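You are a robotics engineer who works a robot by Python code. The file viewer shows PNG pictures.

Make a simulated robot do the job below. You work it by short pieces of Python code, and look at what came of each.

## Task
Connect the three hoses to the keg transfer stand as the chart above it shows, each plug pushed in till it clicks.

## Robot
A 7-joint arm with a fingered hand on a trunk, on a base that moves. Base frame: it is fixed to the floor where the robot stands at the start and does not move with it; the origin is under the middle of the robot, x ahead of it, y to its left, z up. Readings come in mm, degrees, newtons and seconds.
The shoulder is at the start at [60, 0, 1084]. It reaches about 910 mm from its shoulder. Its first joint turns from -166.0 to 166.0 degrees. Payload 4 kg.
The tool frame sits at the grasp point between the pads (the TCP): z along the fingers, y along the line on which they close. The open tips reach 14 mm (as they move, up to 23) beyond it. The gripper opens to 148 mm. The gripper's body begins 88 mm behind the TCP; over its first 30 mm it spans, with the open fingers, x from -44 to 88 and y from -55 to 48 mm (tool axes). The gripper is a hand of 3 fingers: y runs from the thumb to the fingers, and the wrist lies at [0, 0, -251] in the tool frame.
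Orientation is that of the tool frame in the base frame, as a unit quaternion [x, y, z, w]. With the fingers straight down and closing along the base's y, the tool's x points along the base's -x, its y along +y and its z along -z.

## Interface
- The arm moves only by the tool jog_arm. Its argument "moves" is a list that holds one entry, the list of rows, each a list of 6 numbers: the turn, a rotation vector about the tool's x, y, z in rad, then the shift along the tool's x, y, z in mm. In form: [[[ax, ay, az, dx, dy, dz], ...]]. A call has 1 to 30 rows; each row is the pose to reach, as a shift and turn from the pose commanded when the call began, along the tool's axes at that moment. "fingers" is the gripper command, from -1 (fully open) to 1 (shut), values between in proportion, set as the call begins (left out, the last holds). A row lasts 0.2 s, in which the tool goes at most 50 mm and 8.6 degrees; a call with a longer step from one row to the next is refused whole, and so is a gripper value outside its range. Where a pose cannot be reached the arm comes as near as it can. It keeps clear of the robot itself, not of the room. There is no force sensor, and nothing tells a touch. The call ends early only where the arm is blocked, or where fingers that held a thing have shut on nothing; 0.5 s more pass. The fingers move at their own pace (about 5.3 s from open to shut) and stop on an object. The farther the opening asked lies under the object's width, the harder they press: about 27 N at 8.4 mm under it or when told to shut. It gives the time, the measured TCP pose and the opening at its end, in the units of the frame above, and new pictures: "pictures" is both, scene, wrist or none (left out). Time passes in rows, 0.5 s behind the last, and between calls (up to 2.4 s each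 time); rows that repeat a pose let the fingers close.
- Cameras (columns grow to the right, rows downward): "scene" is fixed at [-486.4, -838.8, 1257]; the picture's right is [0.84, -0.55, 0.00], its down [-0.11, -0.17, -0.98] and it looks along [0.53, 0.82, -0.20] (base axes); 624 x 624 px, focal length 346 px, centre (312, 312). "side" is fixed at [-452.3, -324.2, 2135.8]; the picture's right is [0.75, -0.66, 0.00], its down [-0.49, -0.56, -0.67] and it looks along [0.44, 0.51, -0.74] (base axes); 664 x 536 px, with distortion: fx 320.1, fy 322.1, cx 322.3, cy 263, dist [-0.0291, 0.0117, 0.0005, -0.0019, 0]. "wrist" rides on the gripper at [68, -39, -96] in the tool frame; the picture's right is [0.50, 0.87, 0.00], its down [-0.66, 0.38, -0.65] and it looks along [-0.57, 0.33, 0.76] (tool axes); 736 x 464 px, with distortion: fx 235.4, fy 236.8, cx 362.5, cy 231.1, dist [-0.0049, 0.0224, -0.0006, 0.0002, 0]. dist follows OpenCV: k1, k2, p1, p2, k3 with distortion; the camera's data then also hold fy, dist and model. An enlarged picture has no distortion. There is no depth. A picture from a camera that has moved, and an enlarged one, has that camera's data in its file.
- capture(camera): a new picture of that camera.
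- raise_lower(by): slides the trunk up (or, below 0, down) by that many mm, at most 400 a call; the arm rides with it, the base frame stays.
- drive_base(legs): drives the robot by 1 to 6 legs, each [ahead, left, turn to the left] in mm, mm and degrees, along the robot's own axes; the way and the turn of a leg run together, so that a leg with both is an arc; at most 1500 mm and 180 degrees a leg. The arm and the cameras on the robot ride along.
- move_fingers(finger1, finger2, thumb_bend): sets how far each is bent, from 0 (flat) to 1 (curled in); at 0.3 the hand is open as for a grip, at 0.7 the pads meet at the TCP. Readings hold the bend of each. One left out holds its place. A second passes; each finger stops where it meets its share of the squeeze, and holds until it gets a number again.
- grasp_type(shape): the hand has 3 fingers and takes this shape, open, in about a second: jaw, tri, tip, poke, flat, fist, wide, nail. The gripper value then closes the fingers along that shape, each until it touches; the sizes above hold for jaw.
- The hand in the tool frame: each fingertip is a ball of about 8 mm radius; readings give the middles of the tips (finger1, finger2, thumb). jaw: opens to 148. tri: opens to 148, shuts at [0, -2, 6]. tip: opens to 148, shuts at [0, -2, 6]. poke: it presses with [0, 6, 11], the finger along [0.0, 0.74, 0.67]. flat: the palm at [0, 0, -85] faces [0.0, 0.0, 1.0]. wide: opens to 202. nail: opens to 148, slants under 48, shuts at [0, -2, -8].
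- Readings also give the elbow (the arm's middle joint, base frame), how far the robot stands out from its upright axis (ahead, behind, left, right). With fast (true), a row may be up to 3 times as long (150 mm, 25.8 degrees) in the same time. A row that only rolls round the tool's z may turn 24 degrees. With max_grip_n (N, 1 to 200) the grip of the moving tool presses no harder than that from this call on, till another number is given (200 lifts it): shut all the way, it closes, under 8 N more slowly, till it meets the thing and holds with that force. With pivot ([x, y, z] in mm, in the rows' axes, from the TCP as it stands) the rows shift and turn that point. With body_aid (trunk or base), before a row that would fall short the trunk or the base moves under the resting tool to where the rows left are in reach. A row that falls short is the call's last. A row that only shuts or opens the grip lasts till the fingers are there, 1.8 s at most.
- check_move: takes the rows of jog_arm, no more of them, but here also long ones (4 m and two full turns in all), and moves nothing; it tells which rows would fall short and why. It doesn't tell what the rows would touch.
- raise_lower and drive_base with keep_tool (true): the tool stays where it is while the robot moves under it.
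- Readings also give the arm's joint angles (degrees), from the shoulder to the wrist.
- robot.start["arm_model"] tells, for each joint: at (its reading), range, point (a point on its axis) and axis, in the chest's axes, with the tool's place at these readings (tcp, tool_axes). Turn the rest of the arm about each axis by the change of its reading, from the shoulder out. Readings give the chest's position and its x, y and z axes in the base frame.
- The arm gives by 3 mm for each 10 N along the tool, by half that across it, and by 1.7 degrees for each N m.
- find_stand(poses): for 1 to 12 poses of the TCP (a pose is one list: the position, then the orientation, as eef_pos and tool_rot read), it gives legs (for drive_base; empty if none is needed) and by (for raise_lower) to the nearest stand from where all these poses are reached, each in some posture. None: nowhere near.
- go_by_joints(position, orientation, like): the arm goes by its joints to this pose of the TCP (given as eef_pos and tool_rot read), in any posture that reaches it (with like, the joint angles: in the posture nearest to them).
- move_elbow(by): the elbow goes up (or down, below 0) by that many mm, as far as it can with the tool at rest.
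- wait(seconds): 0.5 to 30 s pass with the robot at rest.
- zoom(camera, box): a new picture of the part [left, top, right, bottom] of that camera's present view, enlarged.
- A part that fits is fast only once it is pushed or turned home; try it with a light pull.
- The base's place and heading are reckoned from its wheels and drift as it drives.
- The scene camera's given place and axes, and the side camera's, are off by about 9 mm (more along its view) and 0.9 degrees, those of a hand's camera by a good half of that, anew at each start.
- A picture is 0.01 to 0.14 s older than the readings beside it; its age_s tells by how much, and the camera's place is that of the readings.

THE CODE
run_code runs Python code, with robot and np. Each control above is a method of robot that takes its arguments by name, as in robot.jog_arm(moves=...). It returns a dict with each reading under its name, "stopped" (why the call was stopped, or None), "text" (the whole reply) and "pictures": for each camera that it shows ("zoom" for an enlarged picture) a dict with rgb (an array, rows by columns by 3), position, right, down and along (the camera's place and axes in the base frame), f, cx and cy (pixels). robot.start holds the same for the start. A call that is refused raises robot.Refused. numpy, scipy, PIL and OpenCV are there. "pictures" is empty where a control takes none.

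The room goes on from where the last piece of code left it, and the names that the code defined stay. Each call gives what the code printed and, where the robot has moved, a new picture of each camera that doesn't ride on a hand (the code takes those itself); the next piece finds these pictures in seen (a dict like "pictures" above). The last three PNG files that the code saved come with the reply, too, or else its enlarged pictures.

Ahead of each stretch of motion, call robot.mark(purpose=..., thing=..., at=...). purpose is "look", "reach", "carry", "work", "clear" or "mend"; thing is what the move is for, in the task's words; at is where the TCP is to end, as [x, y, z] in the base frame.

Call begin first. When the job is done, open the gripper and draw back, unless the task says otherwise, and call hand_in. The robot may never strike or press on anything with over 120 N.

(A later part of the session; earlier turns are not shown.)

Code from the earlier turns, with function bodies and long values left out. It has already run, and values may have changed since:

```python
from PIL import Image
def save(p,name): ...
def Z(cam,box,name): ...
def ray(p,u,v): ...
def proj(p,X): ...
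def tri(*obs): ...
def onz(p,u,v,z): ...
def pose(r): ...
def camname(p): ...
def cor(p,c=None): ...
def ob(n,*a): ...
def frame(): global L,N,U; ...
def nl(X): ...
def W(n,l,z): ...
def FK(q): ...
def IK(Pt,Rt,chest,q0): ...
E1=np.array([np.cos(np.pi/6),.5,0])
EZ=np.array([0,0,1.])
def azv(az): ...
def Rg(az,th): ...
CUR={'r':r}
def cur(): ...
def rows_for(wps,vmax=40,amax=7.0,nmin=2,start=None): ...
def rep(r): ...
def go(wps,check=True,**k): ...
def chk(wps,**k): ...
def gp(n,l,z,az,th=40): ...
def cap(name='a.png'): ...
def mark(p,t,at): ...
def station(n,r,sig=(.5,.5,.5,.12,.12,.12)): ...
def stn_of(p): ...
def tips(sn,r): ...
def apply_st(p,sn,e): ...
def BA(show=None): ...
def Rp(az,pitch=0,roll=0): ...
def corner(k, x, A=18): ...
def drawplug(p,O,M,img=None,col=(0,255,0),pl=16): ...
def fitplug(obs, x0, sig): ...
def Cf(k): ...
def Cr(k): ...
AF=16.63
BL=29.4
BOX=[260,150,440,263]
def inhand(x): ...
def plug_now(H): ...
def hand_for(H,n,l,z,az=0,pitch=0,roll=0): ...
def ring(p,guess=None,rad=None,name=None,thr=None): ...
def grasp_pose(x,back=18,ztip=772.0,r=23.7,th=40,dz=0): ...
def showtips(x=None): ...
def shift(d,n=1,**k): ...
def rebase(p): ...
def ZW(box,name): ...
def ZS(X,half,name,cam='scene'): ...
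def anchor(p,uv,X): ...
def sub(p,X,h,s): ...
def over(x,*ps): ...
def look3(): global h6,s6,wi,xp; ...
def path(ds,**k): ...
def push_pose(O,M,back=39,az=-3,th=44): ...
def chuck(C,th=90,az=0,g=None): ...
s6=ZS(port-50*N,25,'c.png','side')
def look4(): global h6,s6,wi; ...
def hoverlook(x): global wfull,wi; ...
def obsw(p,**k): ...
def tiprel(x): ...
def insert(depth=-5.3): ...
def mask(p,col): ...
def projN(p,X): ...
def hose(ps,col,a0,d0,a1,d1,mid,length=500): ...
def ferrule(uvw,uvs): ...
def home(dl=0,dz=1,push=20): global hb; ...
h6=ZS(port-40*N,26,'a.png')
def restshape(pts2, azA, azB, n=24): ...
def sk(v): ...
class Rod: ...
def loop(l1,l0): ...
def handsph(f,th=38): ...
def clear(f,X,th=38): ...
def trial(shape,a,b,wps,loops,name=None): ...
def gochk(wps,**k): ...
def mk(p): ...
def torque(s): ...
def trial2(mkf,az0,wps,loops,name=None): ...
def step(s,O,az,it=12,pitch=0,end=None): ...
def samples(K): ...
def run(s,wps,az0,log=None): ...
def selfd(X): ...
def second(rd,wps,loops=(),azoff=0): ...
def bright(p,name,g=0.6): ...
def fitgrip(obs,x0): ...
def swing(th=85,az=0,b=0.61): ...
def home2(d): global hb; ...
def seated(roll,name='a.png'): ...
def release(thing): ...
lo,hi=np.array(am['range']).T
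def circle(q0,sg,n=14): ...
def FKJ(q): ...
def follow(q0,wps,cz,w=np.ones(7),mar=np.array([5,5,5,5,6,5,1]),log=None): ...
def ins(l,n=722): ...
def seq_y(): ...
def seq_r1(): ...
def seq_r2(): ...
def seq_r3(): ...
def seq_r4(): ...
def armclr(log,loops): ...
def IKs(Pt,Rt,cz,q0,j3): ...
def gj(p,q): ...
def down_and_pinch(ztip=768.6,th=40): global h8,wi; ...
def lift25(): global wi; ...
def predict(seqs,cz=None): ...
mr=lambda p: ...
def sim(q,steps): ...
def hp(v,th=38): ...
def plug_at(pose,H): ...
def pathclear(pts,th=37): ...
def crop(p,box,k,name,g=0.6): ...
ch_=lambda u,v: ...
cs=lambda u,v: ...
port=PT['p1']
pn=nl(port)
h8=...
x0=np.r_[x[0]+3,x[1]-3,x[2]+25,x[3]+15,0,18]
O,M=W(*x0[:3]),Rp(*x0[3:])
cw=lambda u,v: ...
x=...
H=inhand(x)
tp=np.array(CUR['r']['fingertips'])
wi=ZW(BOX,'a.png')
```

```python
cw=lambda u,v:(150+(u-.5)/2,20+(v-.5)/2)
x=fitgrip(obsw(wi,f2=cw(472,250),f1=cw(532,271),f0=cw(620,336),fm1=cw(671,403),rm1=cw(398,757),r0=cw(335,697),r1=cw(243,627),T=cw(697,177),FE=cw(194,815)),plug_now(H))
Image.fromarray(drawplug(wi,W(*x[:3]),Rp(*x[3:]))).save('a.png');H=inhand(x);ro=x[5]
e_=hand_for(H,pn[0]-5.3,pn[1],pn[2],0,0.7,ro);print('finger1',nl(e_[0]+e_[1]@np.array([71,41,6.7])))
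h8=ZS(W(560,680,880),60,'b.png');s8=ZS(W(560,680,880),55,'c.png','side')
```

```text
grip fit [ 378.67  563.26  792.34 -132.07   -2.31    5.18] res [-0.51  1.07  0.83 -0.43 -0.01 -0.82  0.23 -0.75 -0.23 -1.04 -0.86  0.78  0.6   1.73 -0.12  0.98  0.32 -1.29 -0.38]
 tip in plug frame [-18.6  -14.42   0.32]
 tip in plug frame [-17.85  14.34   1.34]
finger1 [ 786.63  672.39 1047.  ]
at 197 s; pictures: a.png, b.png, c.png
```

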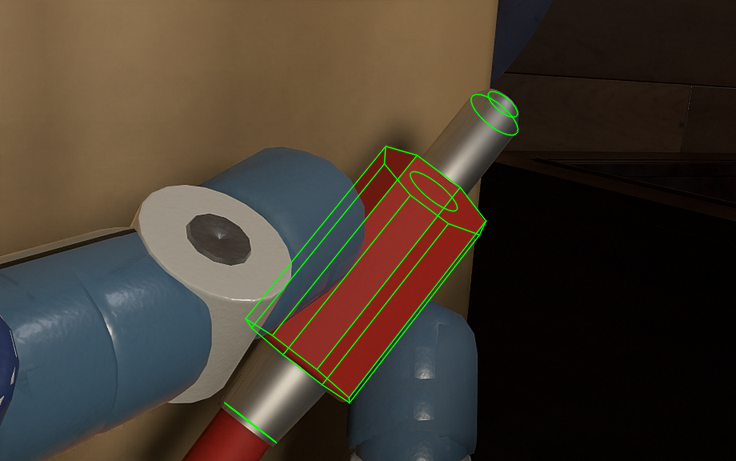

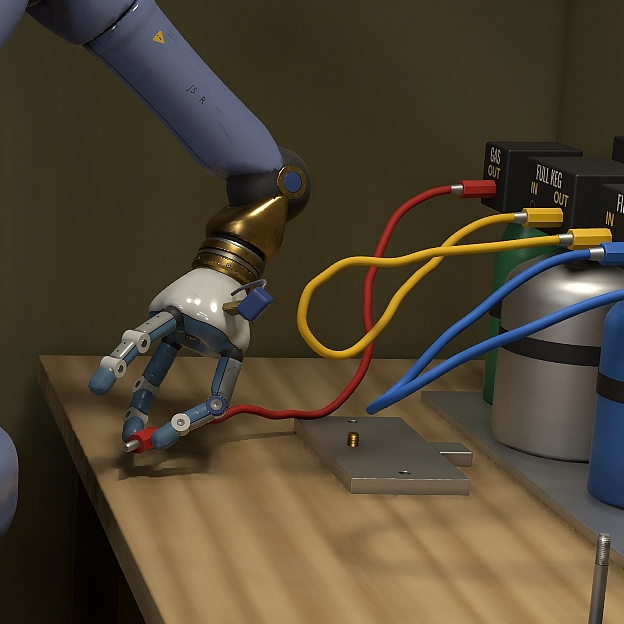

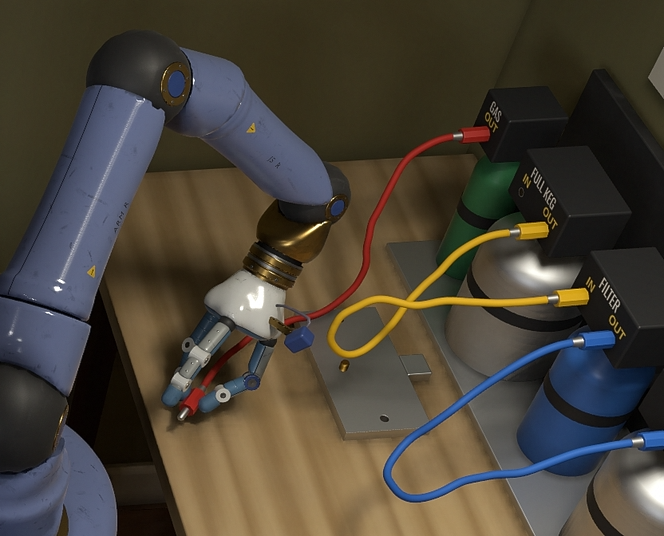

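```python
print(lo,hi)
q=np.array(CUR['r']['joint angles']);cz=CUR['r']['chest position'][2]
def mk(cp): return [hand_for(H,*p,-2,ro) for p in cp]
tail=[(668,pn[1],990,360),(pn[0]-25,pn[1],pn[2]+1,360)]
C1=port-47*N-1.5*U+0.5*L
opts={'A':[(395,590,880,262),(460,640,960,315),(570,680,995,355)],
      'B':[(390,600,860,270),(440,650,930,330),(550,680,990,362)],
      'C':[(395,620,870,275),(450,690,940,335),(560,690,990,360)],
      'D':[(385,600,850,280),(420,660,900,345),(540,685,985,364)]}
for k,cp in opts.items():
    w=mk(cp+tail);print(k,len(rows_for(w,vmax=30)),[min(c) for c in pathclear([[379,563,792,221]]+[list(np.array(p)-[0,0,0,7]) for p in cp+tail],38)])
    log=[];follow(q,w,cz,log=log)
    for l_ in log[::8]: print('    ',l_[0].round(),l_[1].round(),l_[2].round())
    sim(q,[(w,cz),([hand_for(H,pn[0]-5,pn[1],pn[2],0,.7,ro)],cz),([chuck(C1+1.5*U,60,-3,6*EZ-5*E1),chuck(C1,85,-3)],cz),([chuck(C1+19*N,85,-3)],cz)])
```

```text
[-164.  -84. -147.    2. -164. -115. -172.] [164. 118. 147. 147. 164. 115. 172.]
A 27 [21, 64, 76, 68, 41]
     [ -26.   49.  -36.   99.   18.   79. -144.] [ 263.  624. 1214.] [ 506.  682. 1005.]
     [ -33.   44.  -36.   98.    8.   81. -149.] [ 228.  620. 1240.] [ 472.  728. 1053.]
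     [ -38.   39.  -35.   97.   -2.   82. -157.] [ 201.  610. 1261.] [ 435.  762. 1093.]
     [ -42.   34.  -33.   97.  -11.   80. -165.] [ 180.  595. 1279.] [ 399.  779. 1124.]
     [ -39.   27.  -23.   99.  -23.   77. -171.] [ 179.  565. 1300.] [ 369.  783. 1150.]
     [  -7.   22.   19.  101.  -44.   79. -171.] [ 226.  510. 1315.] [ 350.  775. 1171.]
     [  36.   48.   85.  103.  -80.  103. -171.] [ 371.  431. 1238.] [ 357.  752. 1192.]
     [  37.   51.   88.  105.  -86.  103. -171.] [ 380.  423. 1229.] [ 355.  746. 1192.]
     [  39.   51.   88.  100.  -86.  103. -171.] [ 381.  413. 1229.] [ 390.  738. 1210.]
     [  41.   51.   88.   94.  -86.  103. -171.] [ 382.  405. 1229.] [ 425.  727. 1229.]
  zmin 1214 n 170..382 J4min 94 J6min 77 maxstep 10 err 192 [  41.   51.   88.   94.  -86.  103. -171.] [ 382.  405. 1229.]
  zmin 1119 n -88..389 J4min 77 J6min -72 maxstep 153 err 0 [ -38.   71.  -94.   77. -110.  -57. -117.] [ 237.  687. 1130.]
  zmin 962 n 122..231 J4min 79 J6min -55 maxstep 6 err 0 [ -59.  100.  -96.  109.  -48.  -17. -154.] [122. 725. 962.]
  zmin 962 n 132..141 J4min 106 J6min -17 maxstep 2 err 0 [ -56.  100.  -96.  106.  -48.  -16. -154.] [141. 724. 963.]
B 29 [23, 67, 73, 68, 41]
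     [ -26.   49.  -36.   99.   18.   79. -144.] [ 263.  625. 1214.] [ 506.  682. 1004.]
     [ -33.   46.  -35.   98.    9.   79. -149.] [ 230.  628. 1231.] [ 467.  731. 1033.]
     [ -39.   41.  -34.   99.    0.   78. -155.] [ 201.  623. 1249.] [ 424.  766. 1061.]
     [ -44.   37.  -32.  101.   -9.   75. -162.] [ 176.  610. 1268.] [ 381.  782. 1083.]
     [ -48.   31.  -31.  105.  -18.   70. -169.] [ 156.  590. 1288.] [ 341.  782. 1103.]
     [ -39.   23.  -15.  110.  -33.   66. -171.] [ 169.  547. 1313.] [ 311.  769. 1122.]
     [   9.   21.   42.  114.  -56.   71. -171.] [ 235.  479. 1322.] [ 301.  746. 1148.]
     [  39.   57.   95.  113.  -90.  106. -171.] [ 400.  414. 1203.] [ 323.  729. 1177.]
     [  40.   57.   95.  107.  -90.  106. -171.] [ 401.  408. 1203.] [ 358.  731. 1195.]
     [  42.   57.   95.   98.  -90.  106. -171.] [ 401.  397. 1203.] [ 411.  722. 1222.]
  zmin 1203 n 152..401 J4min 95 J6min 66 maxstep 14 err 192 [  43.   57.   95.   95.  -90.  106. -171.] [ 401.  394. 1203.]
  zmin 1233 n 307..379 J4min 94 J6min 95 maxstep 3 err 187 [  43.   49.   86.   94.  -87.   95. -171.] [ 379.  395. 1233.]
  zmin 1206 n -143..399 J4min 94 J6min -18 maxstep 94 err 0 [  10.   40.   21.  109. -131.   72. -153.] [ 330.  511. 1252.]
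  zmin 1246 n 334..337 J4min 106 J6min 70 maxstep 2 err 0 [  11.   42.   20.  106. -132.   70. -154.] [ 337.  510. 1246.]
C 29 [23, 80, 103, 68, 41]
     [ -26.   49.  -36.   99.   18.   79. -144.] [ 263.  625. 1214.] [ 506.  682. 1004.]
     [ -33.   46.  -34.   97.   10.   80. -149.] [ 231.  629. 1229.] [ 469.  736. 1034.]
     [ -39.   42.  -33.   96.    1.   80. -155.] [ 202.  627. 1244.] [ 427.  777. 1063.]
     [ -43.   39.  -32.   97.   -7.   78. -162.] [ 179.  618. 1260.] [ 385.  801. 1087.]
     [ -48.   34.  -30.   99.  -16.   73. -169.] [ 159.  603. 1278.] [ 345.  807. 1106.]
     [ -37.   27.  -11.  103.  -32.   70. -171.] [ 178.  564. 1302.] [ 314.  800. 1125.]
     [  -1.   24.   34.  107.  -54.   74. -171.] [ 239.  508. 1311.] [ 301.  782. 1147.]
     [-151.  -23. -119.  118.  -78.   66. -168.] [ 261.  450. 1318.] [ 302.  720. 1141.]
     [-149.  -23. -121.  114.  -81.   66. -168.] [ 266.  435. 1318.] [ 348.  710. 1164.]
     [-144.  -23. -121.  110.  -81.   66. -168.] [ 269.  424. 1318.] [ 383.  697. 1183.]
  zmin 1189 n -60..405 J4min 96 J6min 66 maxstep 123 err 165 [-143.  -23. -121.  109.  -81.   66. -168.] [ 270.  421. 1318.]
  zmin 1301 n 222..296 J4min 104 J6min 66 maxstep 13 err 151 [-151.  -29. -128.  104.  -86.   70. -169.] [ 294.  442. 1301.]
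  zmin 1232 n 297..379 J4min 103 J6min 59 maxstep 22 err 0 [-157.  -45. -142.  109. -137.   79. -161.] [ 365.  472. 1234.]
  zmin 1226 n 369..372 J4min 106 J6min 78 maxstep 2 err 0 [-156.  -47. -142.  106. -138.   78. -162.] [ 372.  469. 1226.]
D 32 [24, 72, 85, 68, 41]
     [ -26.   49.  -36.   99.   18.   78. -144.] [ 263.  625. 1214.] [ 506.  682. 1004.]
     [ -33.   46.  -35.  100.   10.   77. -149.] [ 231.  629. 1229.] [ 465.  725. 1024.]
     [ -39.   42.  -33.  101.    1.   75. -155.] [ 200.  626. 1246.] [ 419.  758. 1043.]
     [ -45.   38.  -32.  105.   -7.   71. -161.] [ 173.  616. 1263.] [ 371.  775. 1060.]
     [ -50.   33.  -31.  109.  -16.   65. -166.] [ 150.  599. 1282.] [ 325.  777. 1073.]
     [ -55.   28.  -30.  115.  -26.   59. -171.] [ 134.  576. 1300.] [ 286.  765. 1083.]
     [ -42.   20.  -13.  121.  -43.   55. -171.] [ 155.  533. 1322.] [ 262.  742. 1097.]
     [  16.   20.   51.  124.  -64.   63. -171.] [ 235.  465. 1326.] [ 268.  718. 1124.]
     [  42.   47.   90.  118.  -87.   92. -171.] [ 367.  403. 1246.] [ 310.  713. 1165.]
     [  45.   47.   90.  111.  -87.   92. -171.] [ 368.  391. 1246.] [ 354.  711. 1191.]
     [  48.   47.   90.  104.  -87.   92. -171.] [ 367.  377. 1246.] [ 400.  700. 1217.]
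  zmin 1214 n 134..368 J4min 99 J6min 55 maxstep 15 err 179 [  49.   47.   90.  101.  -87.   92. -171.] [ 367.  373. 1246.]
  zmin 1243 n 369..369 J4min 101 J6min 92 maxstep 1 err 187 [  49.   48.   90.  101.  -89.   92. -171.] [ 369.  371. 1243.]
  zmin 1168 n 340..416 J4min 100 J6min 77 maxstep 46 err 0 [  23.   45.   38.  109. -137.   79. -161.] [ 365.  472. 1234.]
  zmin 1228 n 368..371 J4min 106 J6min 77 maxstep 2 err 0 [  24.   46.   37.  106. -138.   77. -162.] [ 371.  471. 1228.]
at 197 s; pictures: none, as the robot has not moved
```

```python
tail=[(668,pn[1],990,0),(pn[0]-25,pn[1],pn[2]+1,0)]
opts={'A':([(400,630,890,190),(460,730,975,100)],[(590,705,1000,18)]),
      'B':([(405,640,880,190),(480,750,965,95)],[(600,710,998,18)]),
      'C':([(410,650,880,185),(500,760,970,80)],[(605,705,998,15)])}
for k,(c1,c2) in opts.items():
    wa,wb=mk(c1),mk(c2+tail);print(k,len(rows_for(wa,vmax=30)),len(rows_for(wb,vmax=30,start=wa[-1])),[min(c) for c in pathclear([[379,563,792,221]]+[list(np.array(p)-[0,0,0,7]) for p in c1+c2+tail],38)])
    for az_,th_ in((-3,85),(-6,83)):
        sim(q,[(wa,cz),(wb,cz),([hand_for(H,pn[0]-5,pn[1],pn[2],0,-2,ro)],cz),([chuck(C1+1.5*U,60,az_,6*EZ-5*E1),chuck(C1,th_,az_)],cz),([chuck(C1+19*N,th_,az_)],cz)])
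# joint-space alternative
qa=np.array([-38,39,-35,97,-2,82,-157.]);qb=np.array([-48,62,-90,100,-110,-45,-125.]);chp=np.array([267,244.5,cz])
for s in np.linspace(0,1,9):
    p,Rm,_,_=FKJ(qa+s*(qb-qa));F=nl((Rm@H[1])[:,0]);print(nl(p+chp).round(),round(np.degrees(np.arctan2(F[1],F[0]))),round(np.degrees(np.arcsin(F[2]))))
```

```text
A 22 19 [29, 35, 88, 68, 41]
  zmin 1213 n 180..283 J4min 88 J6min 65 maxstep 2 err 0 [-41.  21. -62. 113.  66.  65. -50.] [ 180.  517. 1325.]
  zmin 1175 n 91..223 J4min 79 J6min 30 maxstep 3 err 0 [-40.  61. -84.  79.  56.  52.  67.] [ 223.  671. 1175.]
  zmin 1168 n 234..244 J4min 74 J6min 53 maxstep 2 err 0 [-36.  63. -83.  74.  57.  53.  68.] [ 244.  666. 1168.]
  zmin 1169 n 153..239 J4min 75 J6min -33 maxstep 8 err 0 [-48.  55. -56. 109.  60. -33.  60.] [ 176.  675. 1192.]
  zmin 1186 n 183..190 J4min 106 J6min -32 maxstep 2 err 0 [-45.  56. -56. 106.  59. -32.  60.] [ 190.  675. 1186.]
  zmin 1213 n 180..283 J4min 88 J6min 65 maxstep 2 err 0 [-41.  21. -62. 113.  66.  65. -50.] [ 180.  517. 1325.]
  zmin 1175 n 91..223 J4min 79 J6min 30 maxstep 3 err 0 [-40.  61. -84.  79.  56.  52.  67.] [ 223.  671. 1175.]
  zmin 1168 n 234..244 J4min 74 J6min 53 maxstep 2 err 0 [-36.  63. -83.  74.  57.  53.  68.] [ 244.  666. 1168.]
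  zmin 1139 n 140..239 J4min 75 J6min -17 maxstep 5 err 0 [-55.  67. -70. 107.  69. -17.  62.] [ 143.  706. 1139.]
  zmin 1134 n 152..160 J4min 103 J6min -17 maxstep 2 err 0 [-52.  68. -70. 103.  69. -17.  62.] [ 160.  706. 1134.]
B 22 18 [27, 38, 92, 68, 41]
  zmin 1213 n 185..290 J4min 85 J6min 62 maxstep 2 err 0 [-40.  25. -60. 112.  70.  62. -47.] [ 185.  535. 1316.]
  zmin 1170 n 99..223 J4min 79 J6min 34 maxstep 3 err 0 [-40.  62. -86.  79.  58.  53.  67.] [ 223.  674. 1170.]
  zmin 1164 n 234..244 J4min 74 J6min 54 maxstep 2 err 0 [-36.  63. -85.  74.  58.  54.  68.] [ 244.  669. 1164.]
  zmin 1164 n 152..239 J4min 75 J6min -34 maxstep 10 err 0 [-47.  54. -55. 109.  60. -34.  59.] [ 179.  671. 1197.]
  zmin 1190 n 187..193 J4min 106 J6min -34 maxstep 2 err 0 [-45.  55. -54. 106.  60. -33.  59.] [ 193.  672. 1190.]
  zmin 1213 n 185..290 J4min 85 J6min 62 maxstep 2 err 0 [-40.  25. -60. 112.  70.  62. -47.] [ 185.  535. 1316.]
  zmin 1170 n 99..223 J4min 79 J6min 34 maxstep 3 err 0 [-40.  62. -86.  79.  58.  53.  67.] [ 223.  674. 1170.]
  zmin 1164 n 234..244 J4min 74 J6min 54 maxstep 2 err 0 [-36.  63. -85.  74.  58.  54.  68.] [ 244.  669. 1164.]
  zmin 1138 n 139..239 J4min 75 J6min -19 maxstep 6 err 0 [-55.  65. -68. 107.  70. -19.  60.] [ 147.  702. 1148.]
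  zmin 1143 n 156..164 J4min 103 J6min -19 maxstep 2 err 0 [-51.  66. -68. 103.  70. -18.  60.] [ 164.  702. 1143.]
C 25 16 [26, 40, 98, 68, 41]
  zmin 1213 n 164..293 J4min 85 J6min 50 maxstep 2 err 0 [-48.  23. -64. 114.  71.  50. -33.] [ 164.  532. 1321.]
  zmin 1170 n 96..223 J4min 79 J6min 34 maxstep 3 err 0 [-40.  63. -86.  79.  58.  53.  67.] [ 223.  674. 1170.]
  zmin 1164 n 234..244 J4min 74 J6min 54 maxstep 2 err 0 [-36.  64. -85.  74.  59.  54.  68.] [ 244.  669. 1164.]
  zmin 1164 n 152..239 J4min 75 J6min -34 maxstep 11 err 0 [-47.  54. -55. 109.  60. -34.  59.] [ 179.  671. 1197.]
  zmin 1191 n 187..194 J4min 106 J6min -34 maxstep 2 err 0 [-44.  55. -54. 106.  60. -33.  59.] [ 194.  671. 1191.]
  zmin 1213 n 164..293 J4min 85 J6min 50 maxstep 2 err 0 [-48.  23. -64. 114.  71.  50. -33.] [ 164.  532. 1321.]
  zmin 1170 n 96..223 J4min 79 J6min 34 maxstep 3 err 0 [-40.  63. -86.  79.  58.  53.  67.] [ 223.  674. 1170.]
  zmin 1164 n 234..244 J4min 74 J6min 54 maxstep 2 err 0 [-36.  64. -85.  74.  59.  54.  68.] [ 244.  669. 1164.]
  zmin 1137 n 139..239 J4min 75 J6min -19 maxstep 6 err 0 [-55.  65. -68. 107.  70. -19.  60.] [ 147.  701. 1148.]
  zmin 1143 n 156..164 J4min 103 J6min -19 maxstep 2 err 0 [-51.  66. -68. 103.  70. -18.  59.] [ 164.  701. 1143.]
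[403. 603. 895.] -96 -1
[512. 575. 902.] -87 1
[607. 567. 935.] -76 7
[679. 580. 976.] -62 14
[ 723.  609. 1008.] -47 20
[ 740.  640. 1020.] -31 23
[ 735.  657. 1011.] -16 20
[710. 649. 992.] -7 12
[668. 616. 976.] -5 1
at 197 s; pictures: none, as the robot has not moved
```

```python
wa,wb=mk(opts['B'][0]),mk(opts['B'][1]+tail)
mark('carry','red hose plug to FULL KEG IN',wb[-1][0])
gochk(wa,vmax=30)
wi=ZW(BOX,'a.png');xp=plug_now(H);Image.fromarray(drawplug(wi,W(*xp[:3]),Rp(*xp[3:]))).save('a.png')
h8=ZS(W(560,680,900),60,'b.png');s8=ZS(W(560,680,900),55,'c.png','side')
```

```text
22 every row is in reach
fingertips at the last pose, as now bent (base frame): [[861.0, 359.0, 1025.0], [833.0, 297.0, 966.0], [809.0, 312.0, 969.0]]
22 rows
t 202.1 stop None tcp [478.76 731.79 979.6 ] az 88.5 tilt 38.81 roll 0.07 
 q [-40.9, 24.5, -60.8, 111.9, 70.1, 62.0, -47.1] bend [0.3, 0.63, 0.68] tips [[71.9, 41.1, 6.0], [-14.4, 10.6, 11.0], [0.1, -13.9, 6.7]] trunk 1017.0
elbow [ 187.49  535.71 1312.4 ]
at 202 s; pictures: scene, side, a.png, b.png, c.png
```

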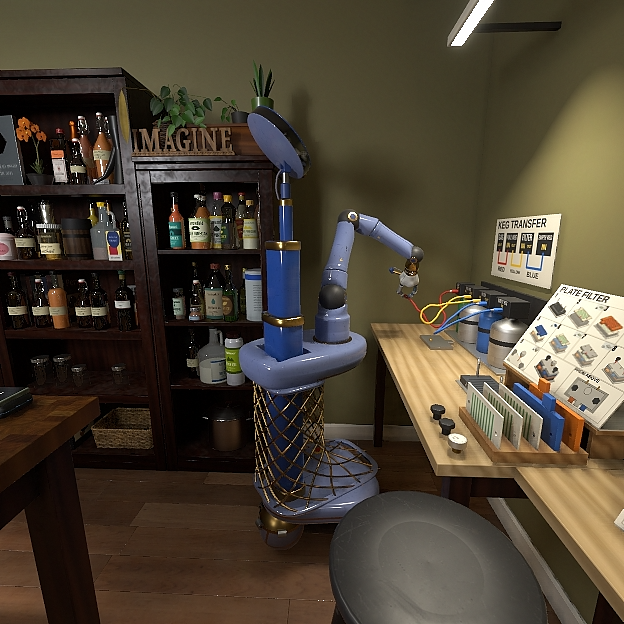

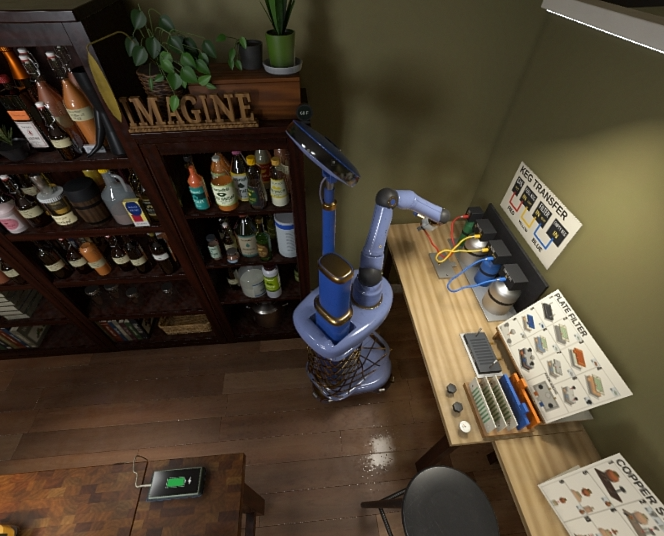

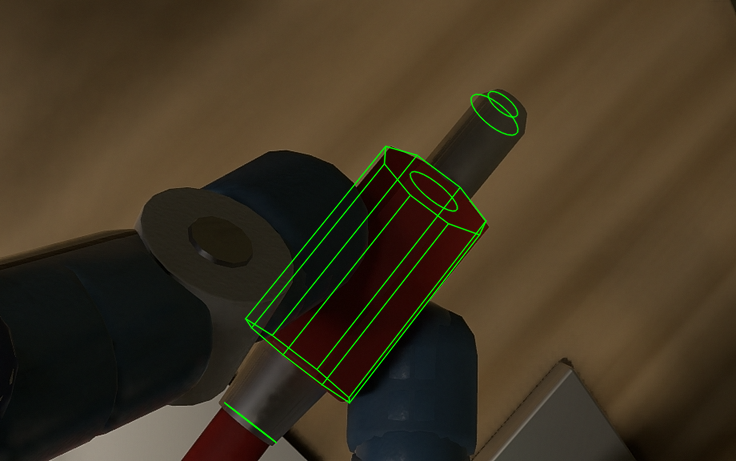

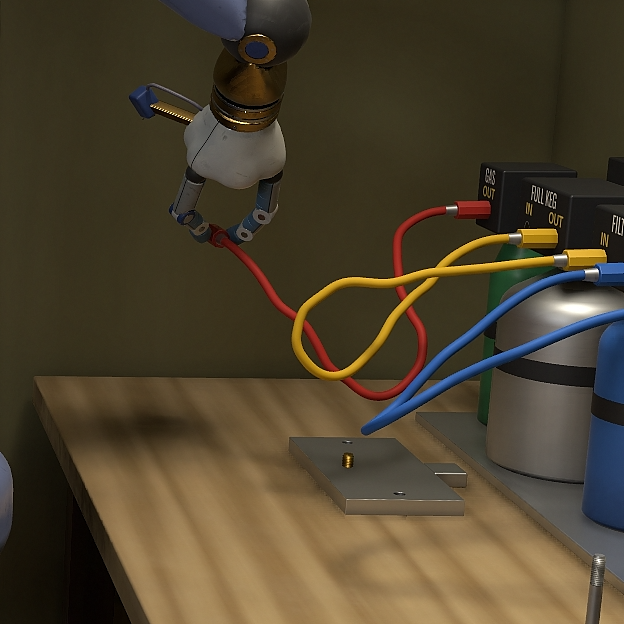

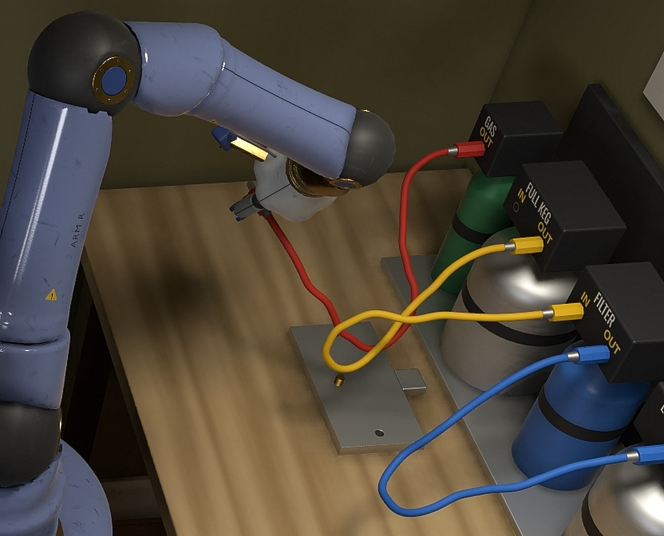

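```python
gochk(wb,vmax=30); look3()
```

```text
18 every row is in reach
fingertips at the last pose, as now bent (base frame): [[1019.0, 86.0, 1045.0], [959.0, 120.0, 986.0], [977.0, 142.0, 989.0]]
18 rows
t 206.2 stop None tcp [701.6  679.34 998.4 ] az -6.64 tilt 38.49 roll -0.01 
 q [-40.5, 62.1, -85.0, 78.8, 57.3, 52.7, 67.0] bend [0.3, 0.63, 0.68] tips [[71.9, 41.1, 6.0], [-14.4, 10.6, 11.0], [1.4, -12.7, 7.2]] trunk 1017.1
elbow [ 225.3   673.74 1172.5 ]
pred [-25.38  -1.03  -0.44] [ 0.03 -2.11  5.14]
at 207 s; pictures: scene, side, a.png, b.png, c.png
```

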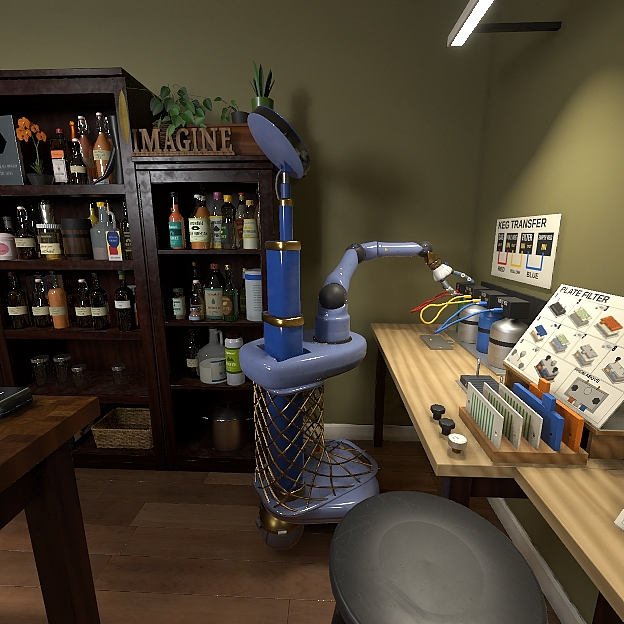

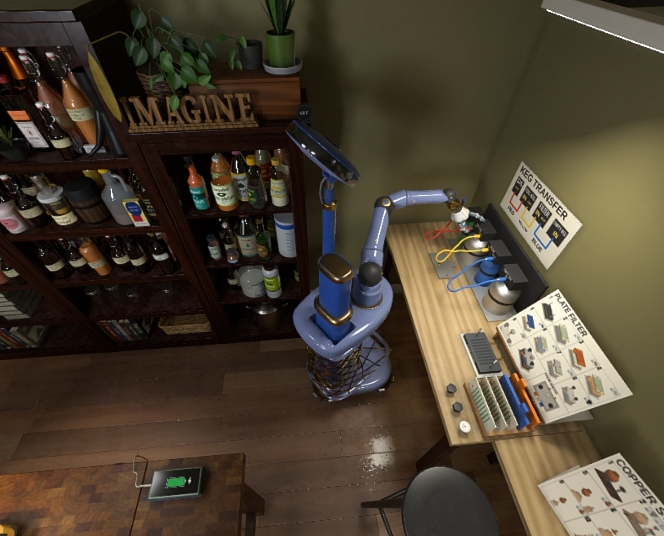

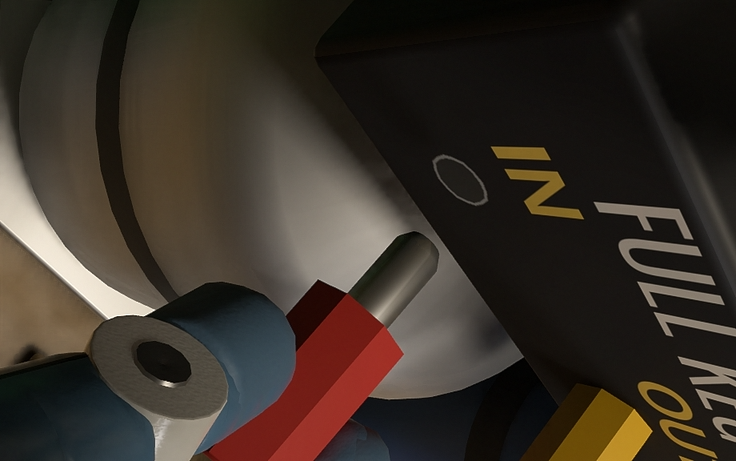

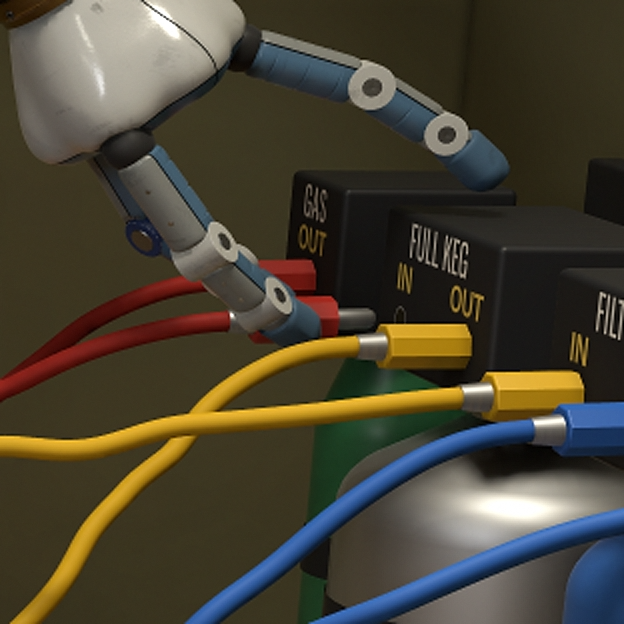

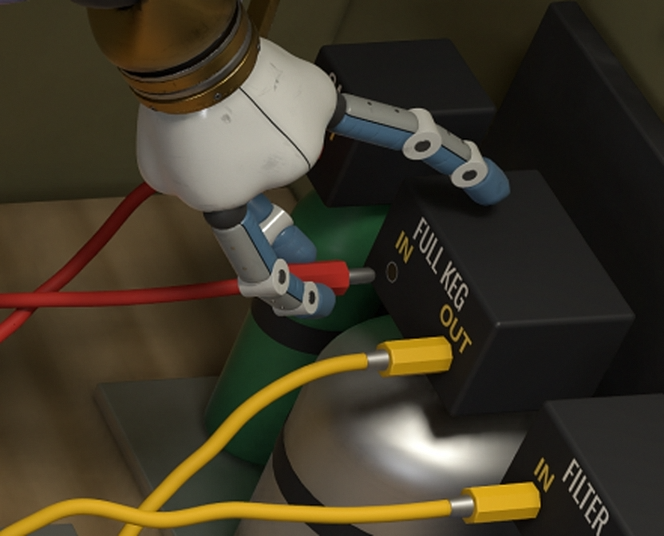

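```python
A=anchor(wi,ring(wi,(460,180),38),port);C=anchor(s6,ring(s6,(391,272),12),port)
w2=ZW(BOX,'t.png');A2=dict(w2,position=A['position'])
O,M=W(*xp[:3]),Rp(*xp[3:])
for i in range(-2,4): print(i,proj(cor(w2),O+M@Cf(i)),proj(cor(w2),O+M@Cr(i)))
crop(w2,(190,60,560,461),2,'a.png');crop(h6,(220,265,420,365),5,'b.png');crop(s6,(230,230,420,320),5,'c.png')
```

```text
((459.78997802734375, 179.7974853515625), (28.877368927001953, 63.33018493652344), 132.0966033935547)
anchor wrist [-1.57 -0.57 -0.55]
((391.6009216308594, 271.4992980957031), (10.452651977539062, 19.520248413085938), 179.22828674316406)
anchor side [ 0.06 -0.22 -0.18]
-2 [479.1  234.39] [349.11 402.32]
-1 [485.48 220.5 ] [348.52 397.21]
0 [459.74 186.93] [316.39 369.03]
1 [416.58 154.82] [271.85 334.98]
2 [385.24 145.82] [245.18 318.19]
3 [383.96 163.38] [251.18 327.41]
at 207 s; pictures: a.png, b.png, c.png
```

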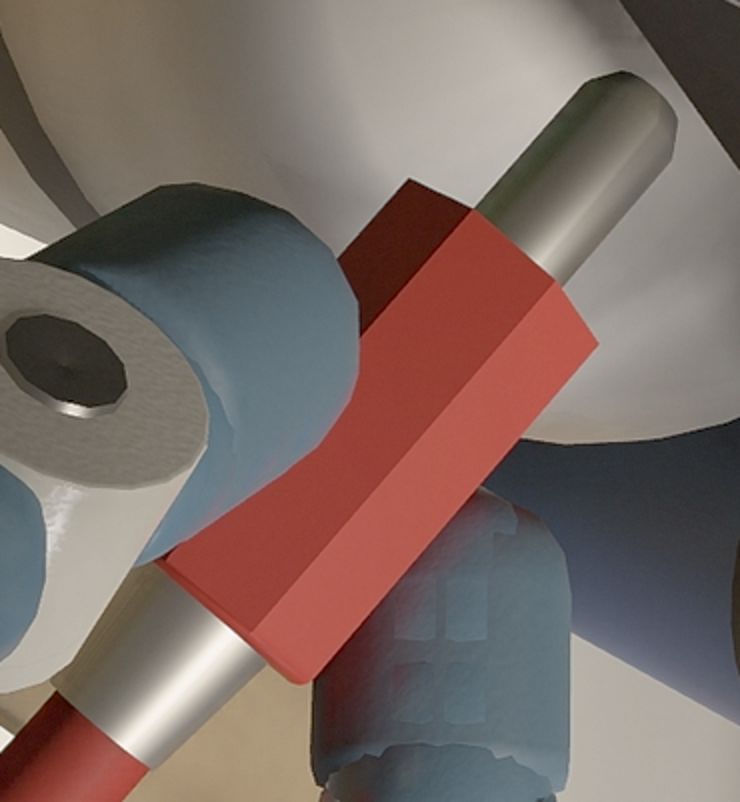

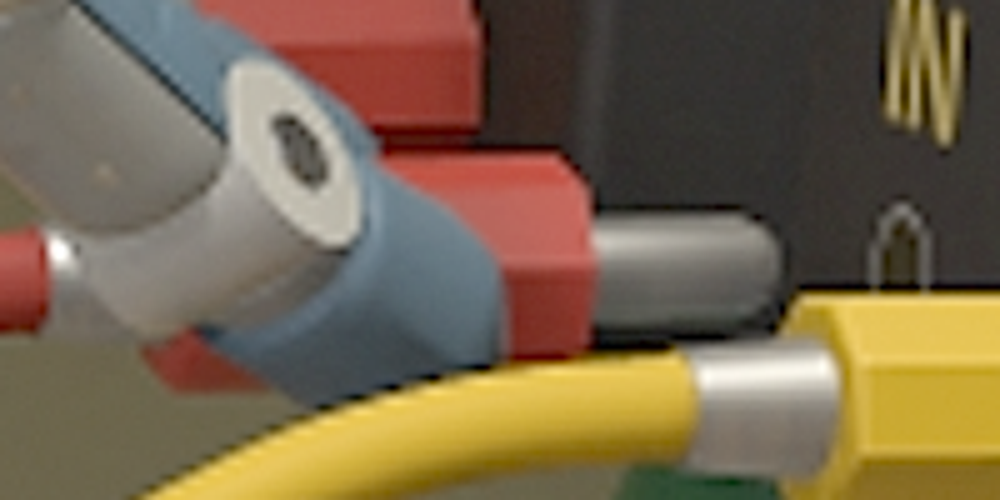

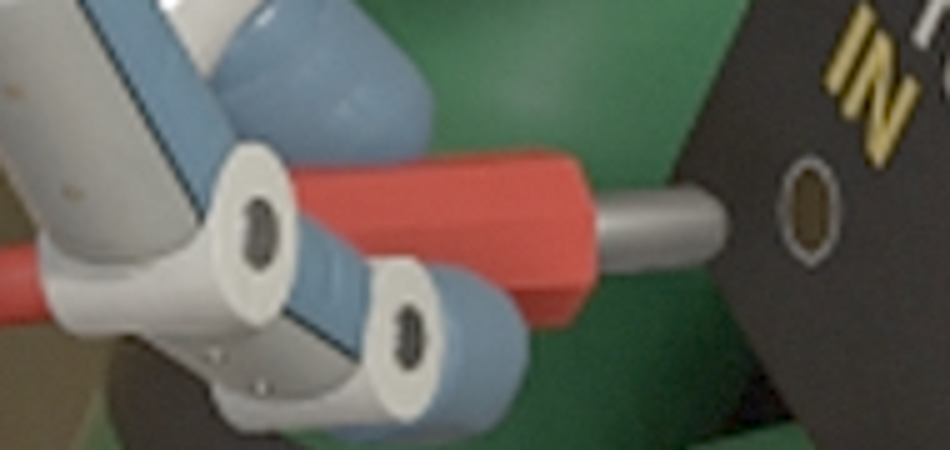

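```python
cw=lambda u,v:(190+(u-.5)/2,60+(v-.5)/2); cs=lambda u,v:(230+(u-2)/5,230+(v-2)/5)
B=anchor(h6,ch_(900,272),port)
x=fitplug(obsw(A2,f2=cw(409,178),f1=cw(472,208),f0=cw(555,279),fm1=cw(600,344),rm1=cw(310,680),r0=cw(251,631),r1=cw(165,558),T=cw(636,111),FE=cw(103,729))+obsw(B,T=ch_(760,270),FE=ch_(42,279))+obsw(C,T=cs(708,222)),xp,[5,5,5,10,10,20]);over(x,A,B,C);print(x[:3]-pn)
H=inhand(x);e_=hand_for(H,pn[0]-5.3,pn[1],pn[2],0,0.7,x[5]);print('finger1',nl(e_[0]+e_[1]@np.array([71,41,6.7])))
P,R=cur()
for t in CUR['r']['fingertips'][1:]: print(Rp(*x[3:]).T@(P+R@np.array(t)-W(*x[:3])))
```

```text
anchor scene [ 0.16 -0.    0.36]
fit [717.82 676.24 986.07  -0.79   1.31   9.88] sd [0.09 0.18 0.24 0.34 0.47 1.03] res [-0.36 -0.07  0.28 -0.44  0.07 -0.46  0.04 -0.69 -0.31  1.88 -0.07  0.17  0.1   0.24  0.81  0.03  0.51 -1.3  -1.13  0.22 -1.17  0.18 -1.02  1.5 ]
[-27.11  -2.12   0.03]
finger1 [ 791.98  674.26 1043.6 ]
[-16.71 -13.41   1.96]
[-14.53  14.91   1.29]
at 207 s; pictures: a.png, b.png, c.png
```

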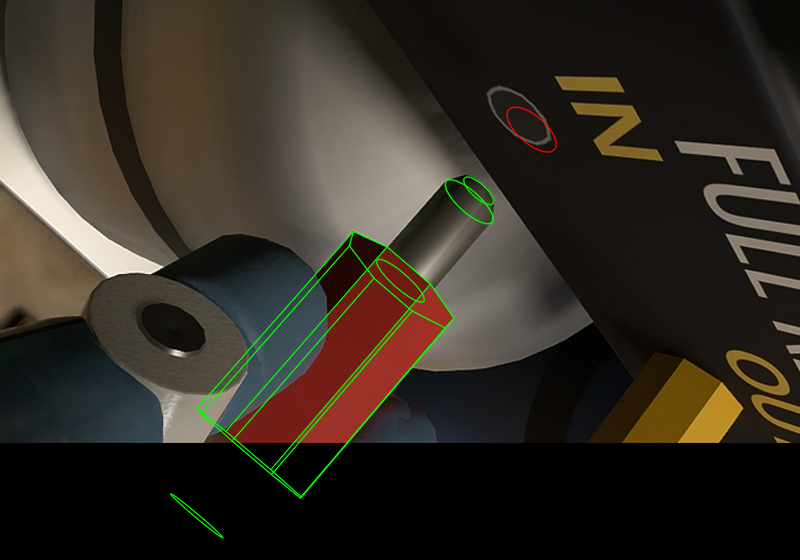

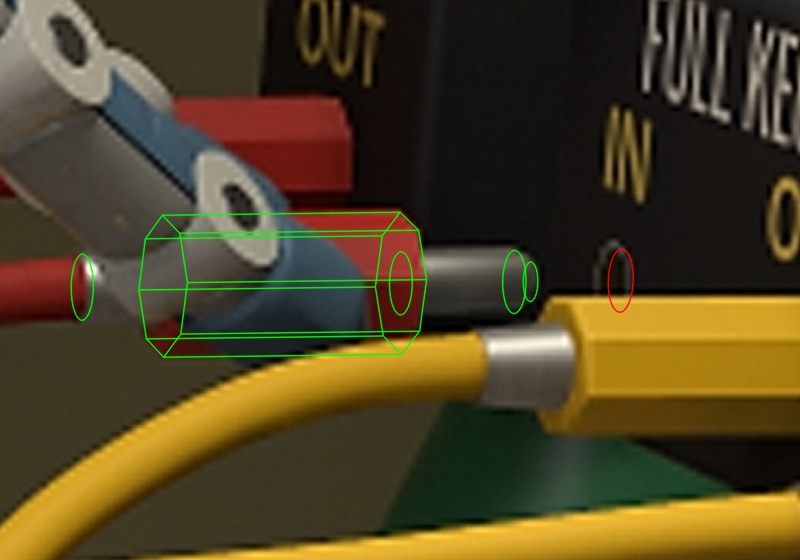

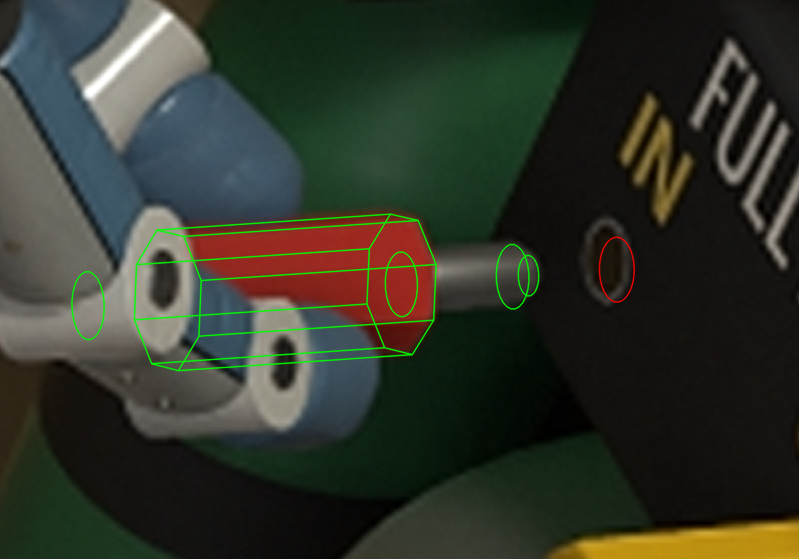

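```python
mark('work','red hose plug into FULL KEG IN',e_[0]); insert(); look3()
```

```text
t 208.6 stop None tcp [ 722.7   683.58 1000.1 ] az -5.78 tilt 37.86 roll 0.22 
 q [-35.5, 63.2, -84.1, 72.2, 58.1, 55.3, 67.3] bend [0.3, 0.62, 0.68] tips [[71.9, 41.1, 6.0], [-16.0, 9.2, 11.2], [1.4, -12.7, 7.2]] trunk 1017.3
pred [-6.12  2.28  1.55] [-0.11  0.67  9.71]
at 209 s; pictures: scene, side, a.png, b.png, c.png
```

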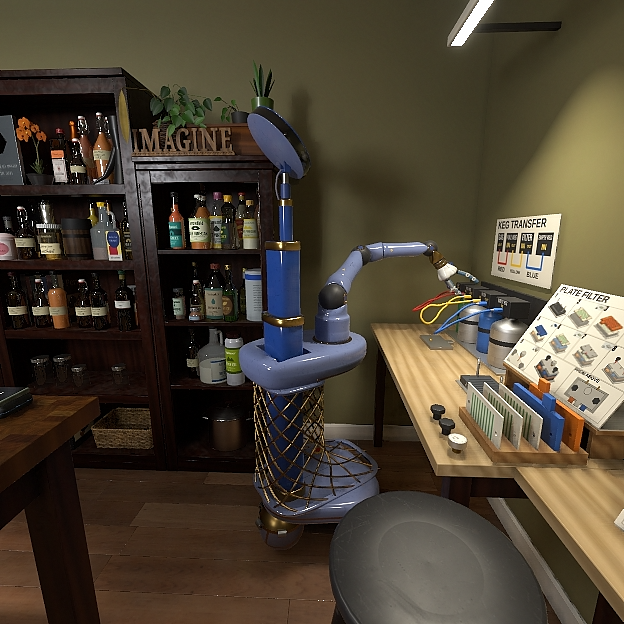

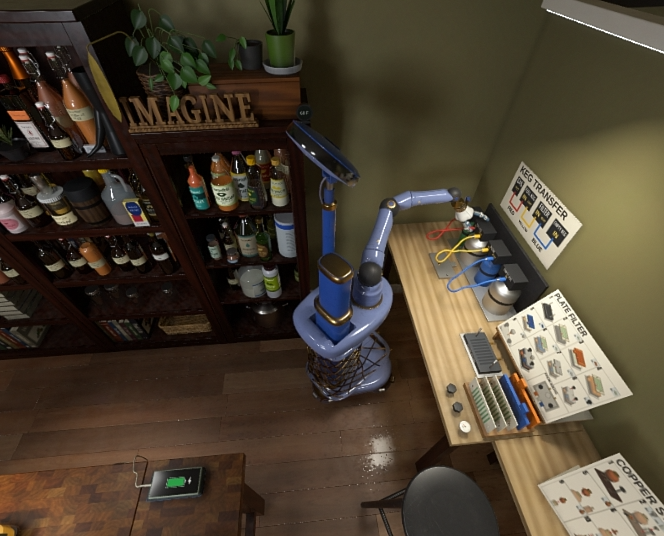

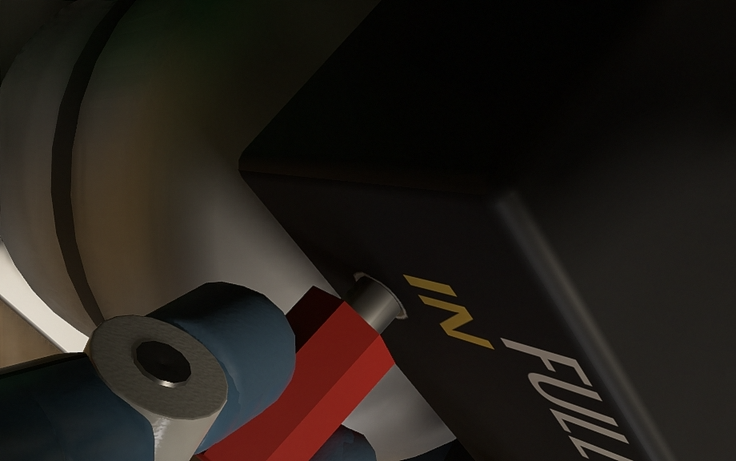

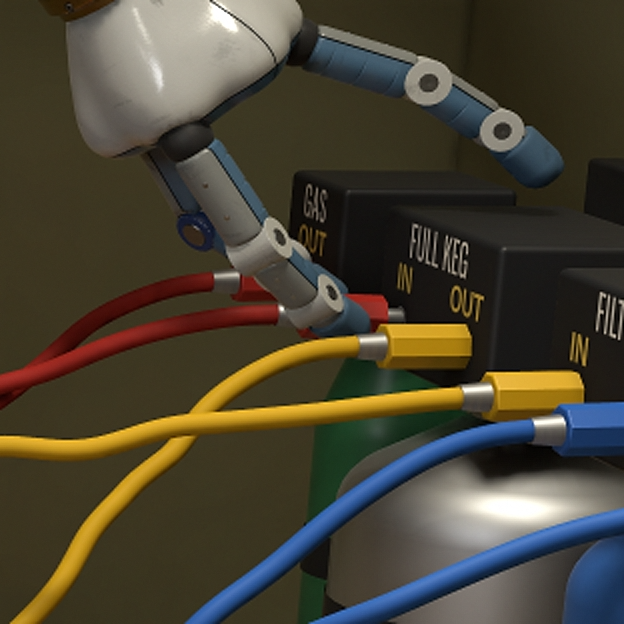

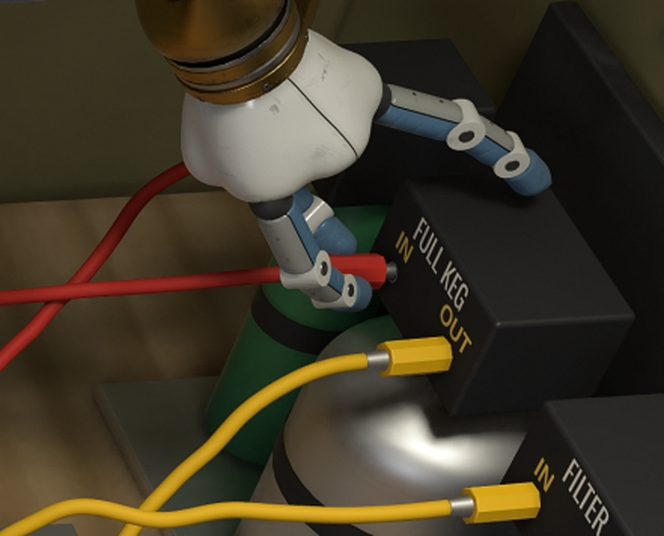

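```python
A2=anchor(wi,(380,295),port);B2=dict(h6,position=B['position'])
x2=fitplug(obsw(A2,f2=(313,285),f1=(344,301),f0=(381,337),fm1=(395,363))+obsw(B2,FE=(277,315)),xp,[5,1,1,10,10,20]);print(x2[:3]-pn);over(x2,A2)
for th_,az_ in((85,-3),(85,-6),(83,-6),(82,-3),(80,-4),(80,-6)):
    print(th_,az_);predict([[chuck(C1+1.5*U,60,az_,6*EZ-5*E1),chuck(C1,th_,az_)],[chuck(C1+19*N,th_,az_)]])
h8=ZS(W(620,690,950),40,'b.png');s8=ZS(W(620,690,950),40,'c.png','side')
```

```text
anchor wrist [-1.65 -1.46  0.32]
fit [737.48 679.79 987.63  -0.51   1.03  17.75] sd [0.17 0.49 0.7  1.2  1.21 2.2 ] res [ 0.06 -0.35  0.6   1.64 -0.89 -0.99  0.74 -0.9  -1.89  0.14]
[-7.46  1.43  1.58]
85 -3
zmin 1166 n 152..241 J6min -34 maxstep 10 err 0 [-47.  54. -55. 109.  60. -34.  59.] [ 180.  671. 1197.]
zmin 1191 n 187..194 J6min -34 maxstep 2 err 0 [-44.  55. -54. 106.  60. -33.  59.] [ 194.  672. 1191.]
85 -6
zmin 1138 n 139..241 J6min -22 maxstep 6 err 0 [-55.  66. -68. 107.  70. -22.  61.] [ 147.  705. 1141.]
zmin 1136 n 156..164 J6min -21 maxstep 2 err 0 [-51.  67. -67. 103.  69. -21.  61.] [ 164.  704. 1136.]
83 -6
zmin 1139 n 139..241 J6min -19 maxstep 6 err 0 [-55.  65. -68. 107.  70. -19.  60.] [ 147.  702. 1148.]
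zmin 1143 n 156..164 J6min -19 maxstep 2 err 0 [-51.  66. -68. 103.  70. -18.  60.] [ 164.  702. 1143.]
82 -3
zmin 1166 n 153..241 J6min -31 maxstep 10 err 0 [-47.  52. -55. 109.  61. -31.  56.] [ 179.  664. 1207.]
zmin 1201 n 187..193 J6min -30 maxstep 2 err 0 [-44.  54. -55. 105.  60. -30.  56.] [ 193.  665. 1201.]
80 -4
zmin 1161 n 148..241 J6min -25 maxstep 9 err 0 [-50.  55. -60. 108.  64. -25.  55.] [ 168.  673. 1198.]
zmin 1191 n 177..183 J6min -24 maxstep 2 err 0 [-47.  56. -59. 104.  64. -24.  55.] [ 183.  674. 1191.]
80 -6
zmin 1138 n 139..241 J6min -15 maxstep 6 err 0 [-55.  64. -69. 106.  71. -15.  57.] [ 147.  699. 1155.]
zmin 1150 n 156..163 J6min -15 maxstep 2 err 0 [-52.  65. -69. 103.  71. -14.  57.] [ 163.  699. 1150.]
at 209 s; pictures: a.png, b.png, c.png
```

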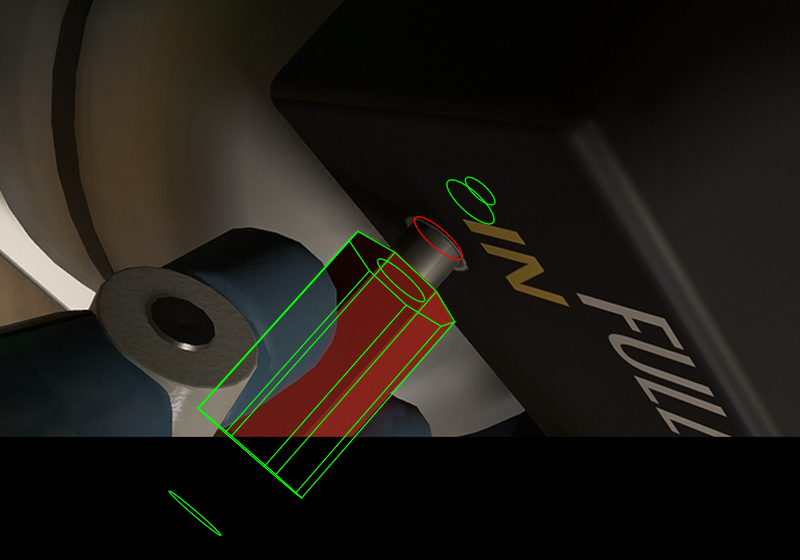

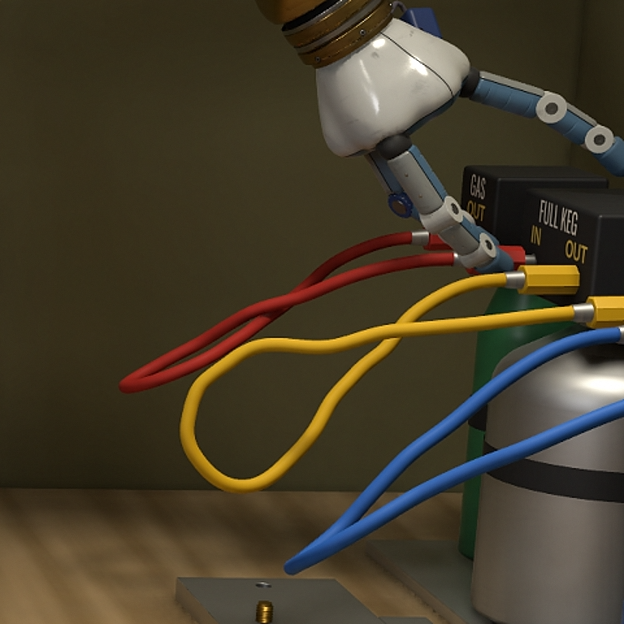

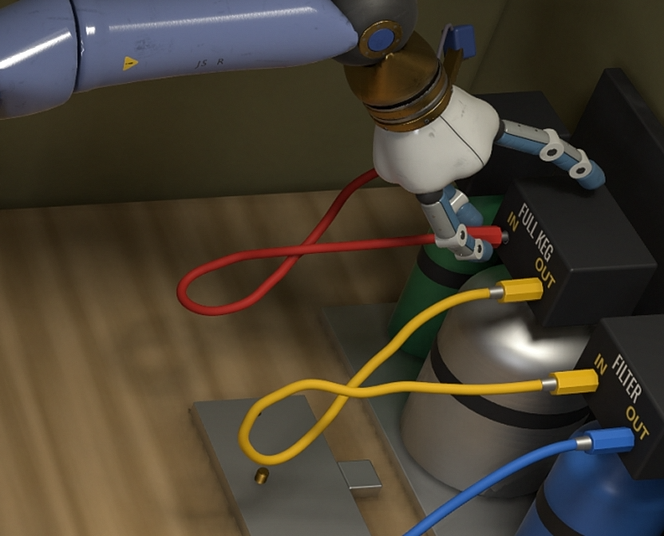

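```python
path([(0.6,-1.5,-1.1),(1.6,-2,-1.5)]);look3()
sp=np.array([(432,239),(380,244),(330,247),(290,250),(250,254),(210,265),(185,283)],float)
hp=np.array([(453,258),(410,261),(370,272),(330,285),(290,299),(255,309),(215,333),(170,357),(135,375),(124,385)],float)
hd=np.vstack([a+(b-a)*s for a,b in zip(hp[:-1],hp[1:]) for s in np.linspace(0,1,40)])
for s_ in sp:
    rs=[tri((cor(s8),*s_),(cor(h8),*h_)) for h_ in hd[::2]];i=int(np.argmin([r_[1][0] for r_ in rs]));print(nl(rs[i][0]).round(),rs[i][1])
```

```text
t 209.2 stop None tcp [723.31 681.91 997.6 ] az -5.59 tilt 37.93 roll 0.14 
 q [-35.3, 63.2, -83.8, 72.3, 58.3, 55.0, 67.0] bend [0.3, 0.62, 0.68] tips [[71.9, 41.1, 6.0], [-16.0, 9.2, 11.2], [1.4, -12.7, 7.2]] trunk 1017.3
pred [-5.48  0.7  -0.93] [0.15 0.74 9.79]
[687. 681. 986.] [0.0, 0.0]
[650. 690. 976.] [0.2, 0.2]
[620. 706. 960.] [0.1, 0.1]
[594. 718. 948.] [0.2, 0.2]
[573. 739. 927.] [0.3, 0.3]
[547. 747. 909.] [0.3, 0.3]
[525. 738. 899.] [0.1, 0.1]
at 209 s; pictures: scene, side, a.png, b.png, c.png
```

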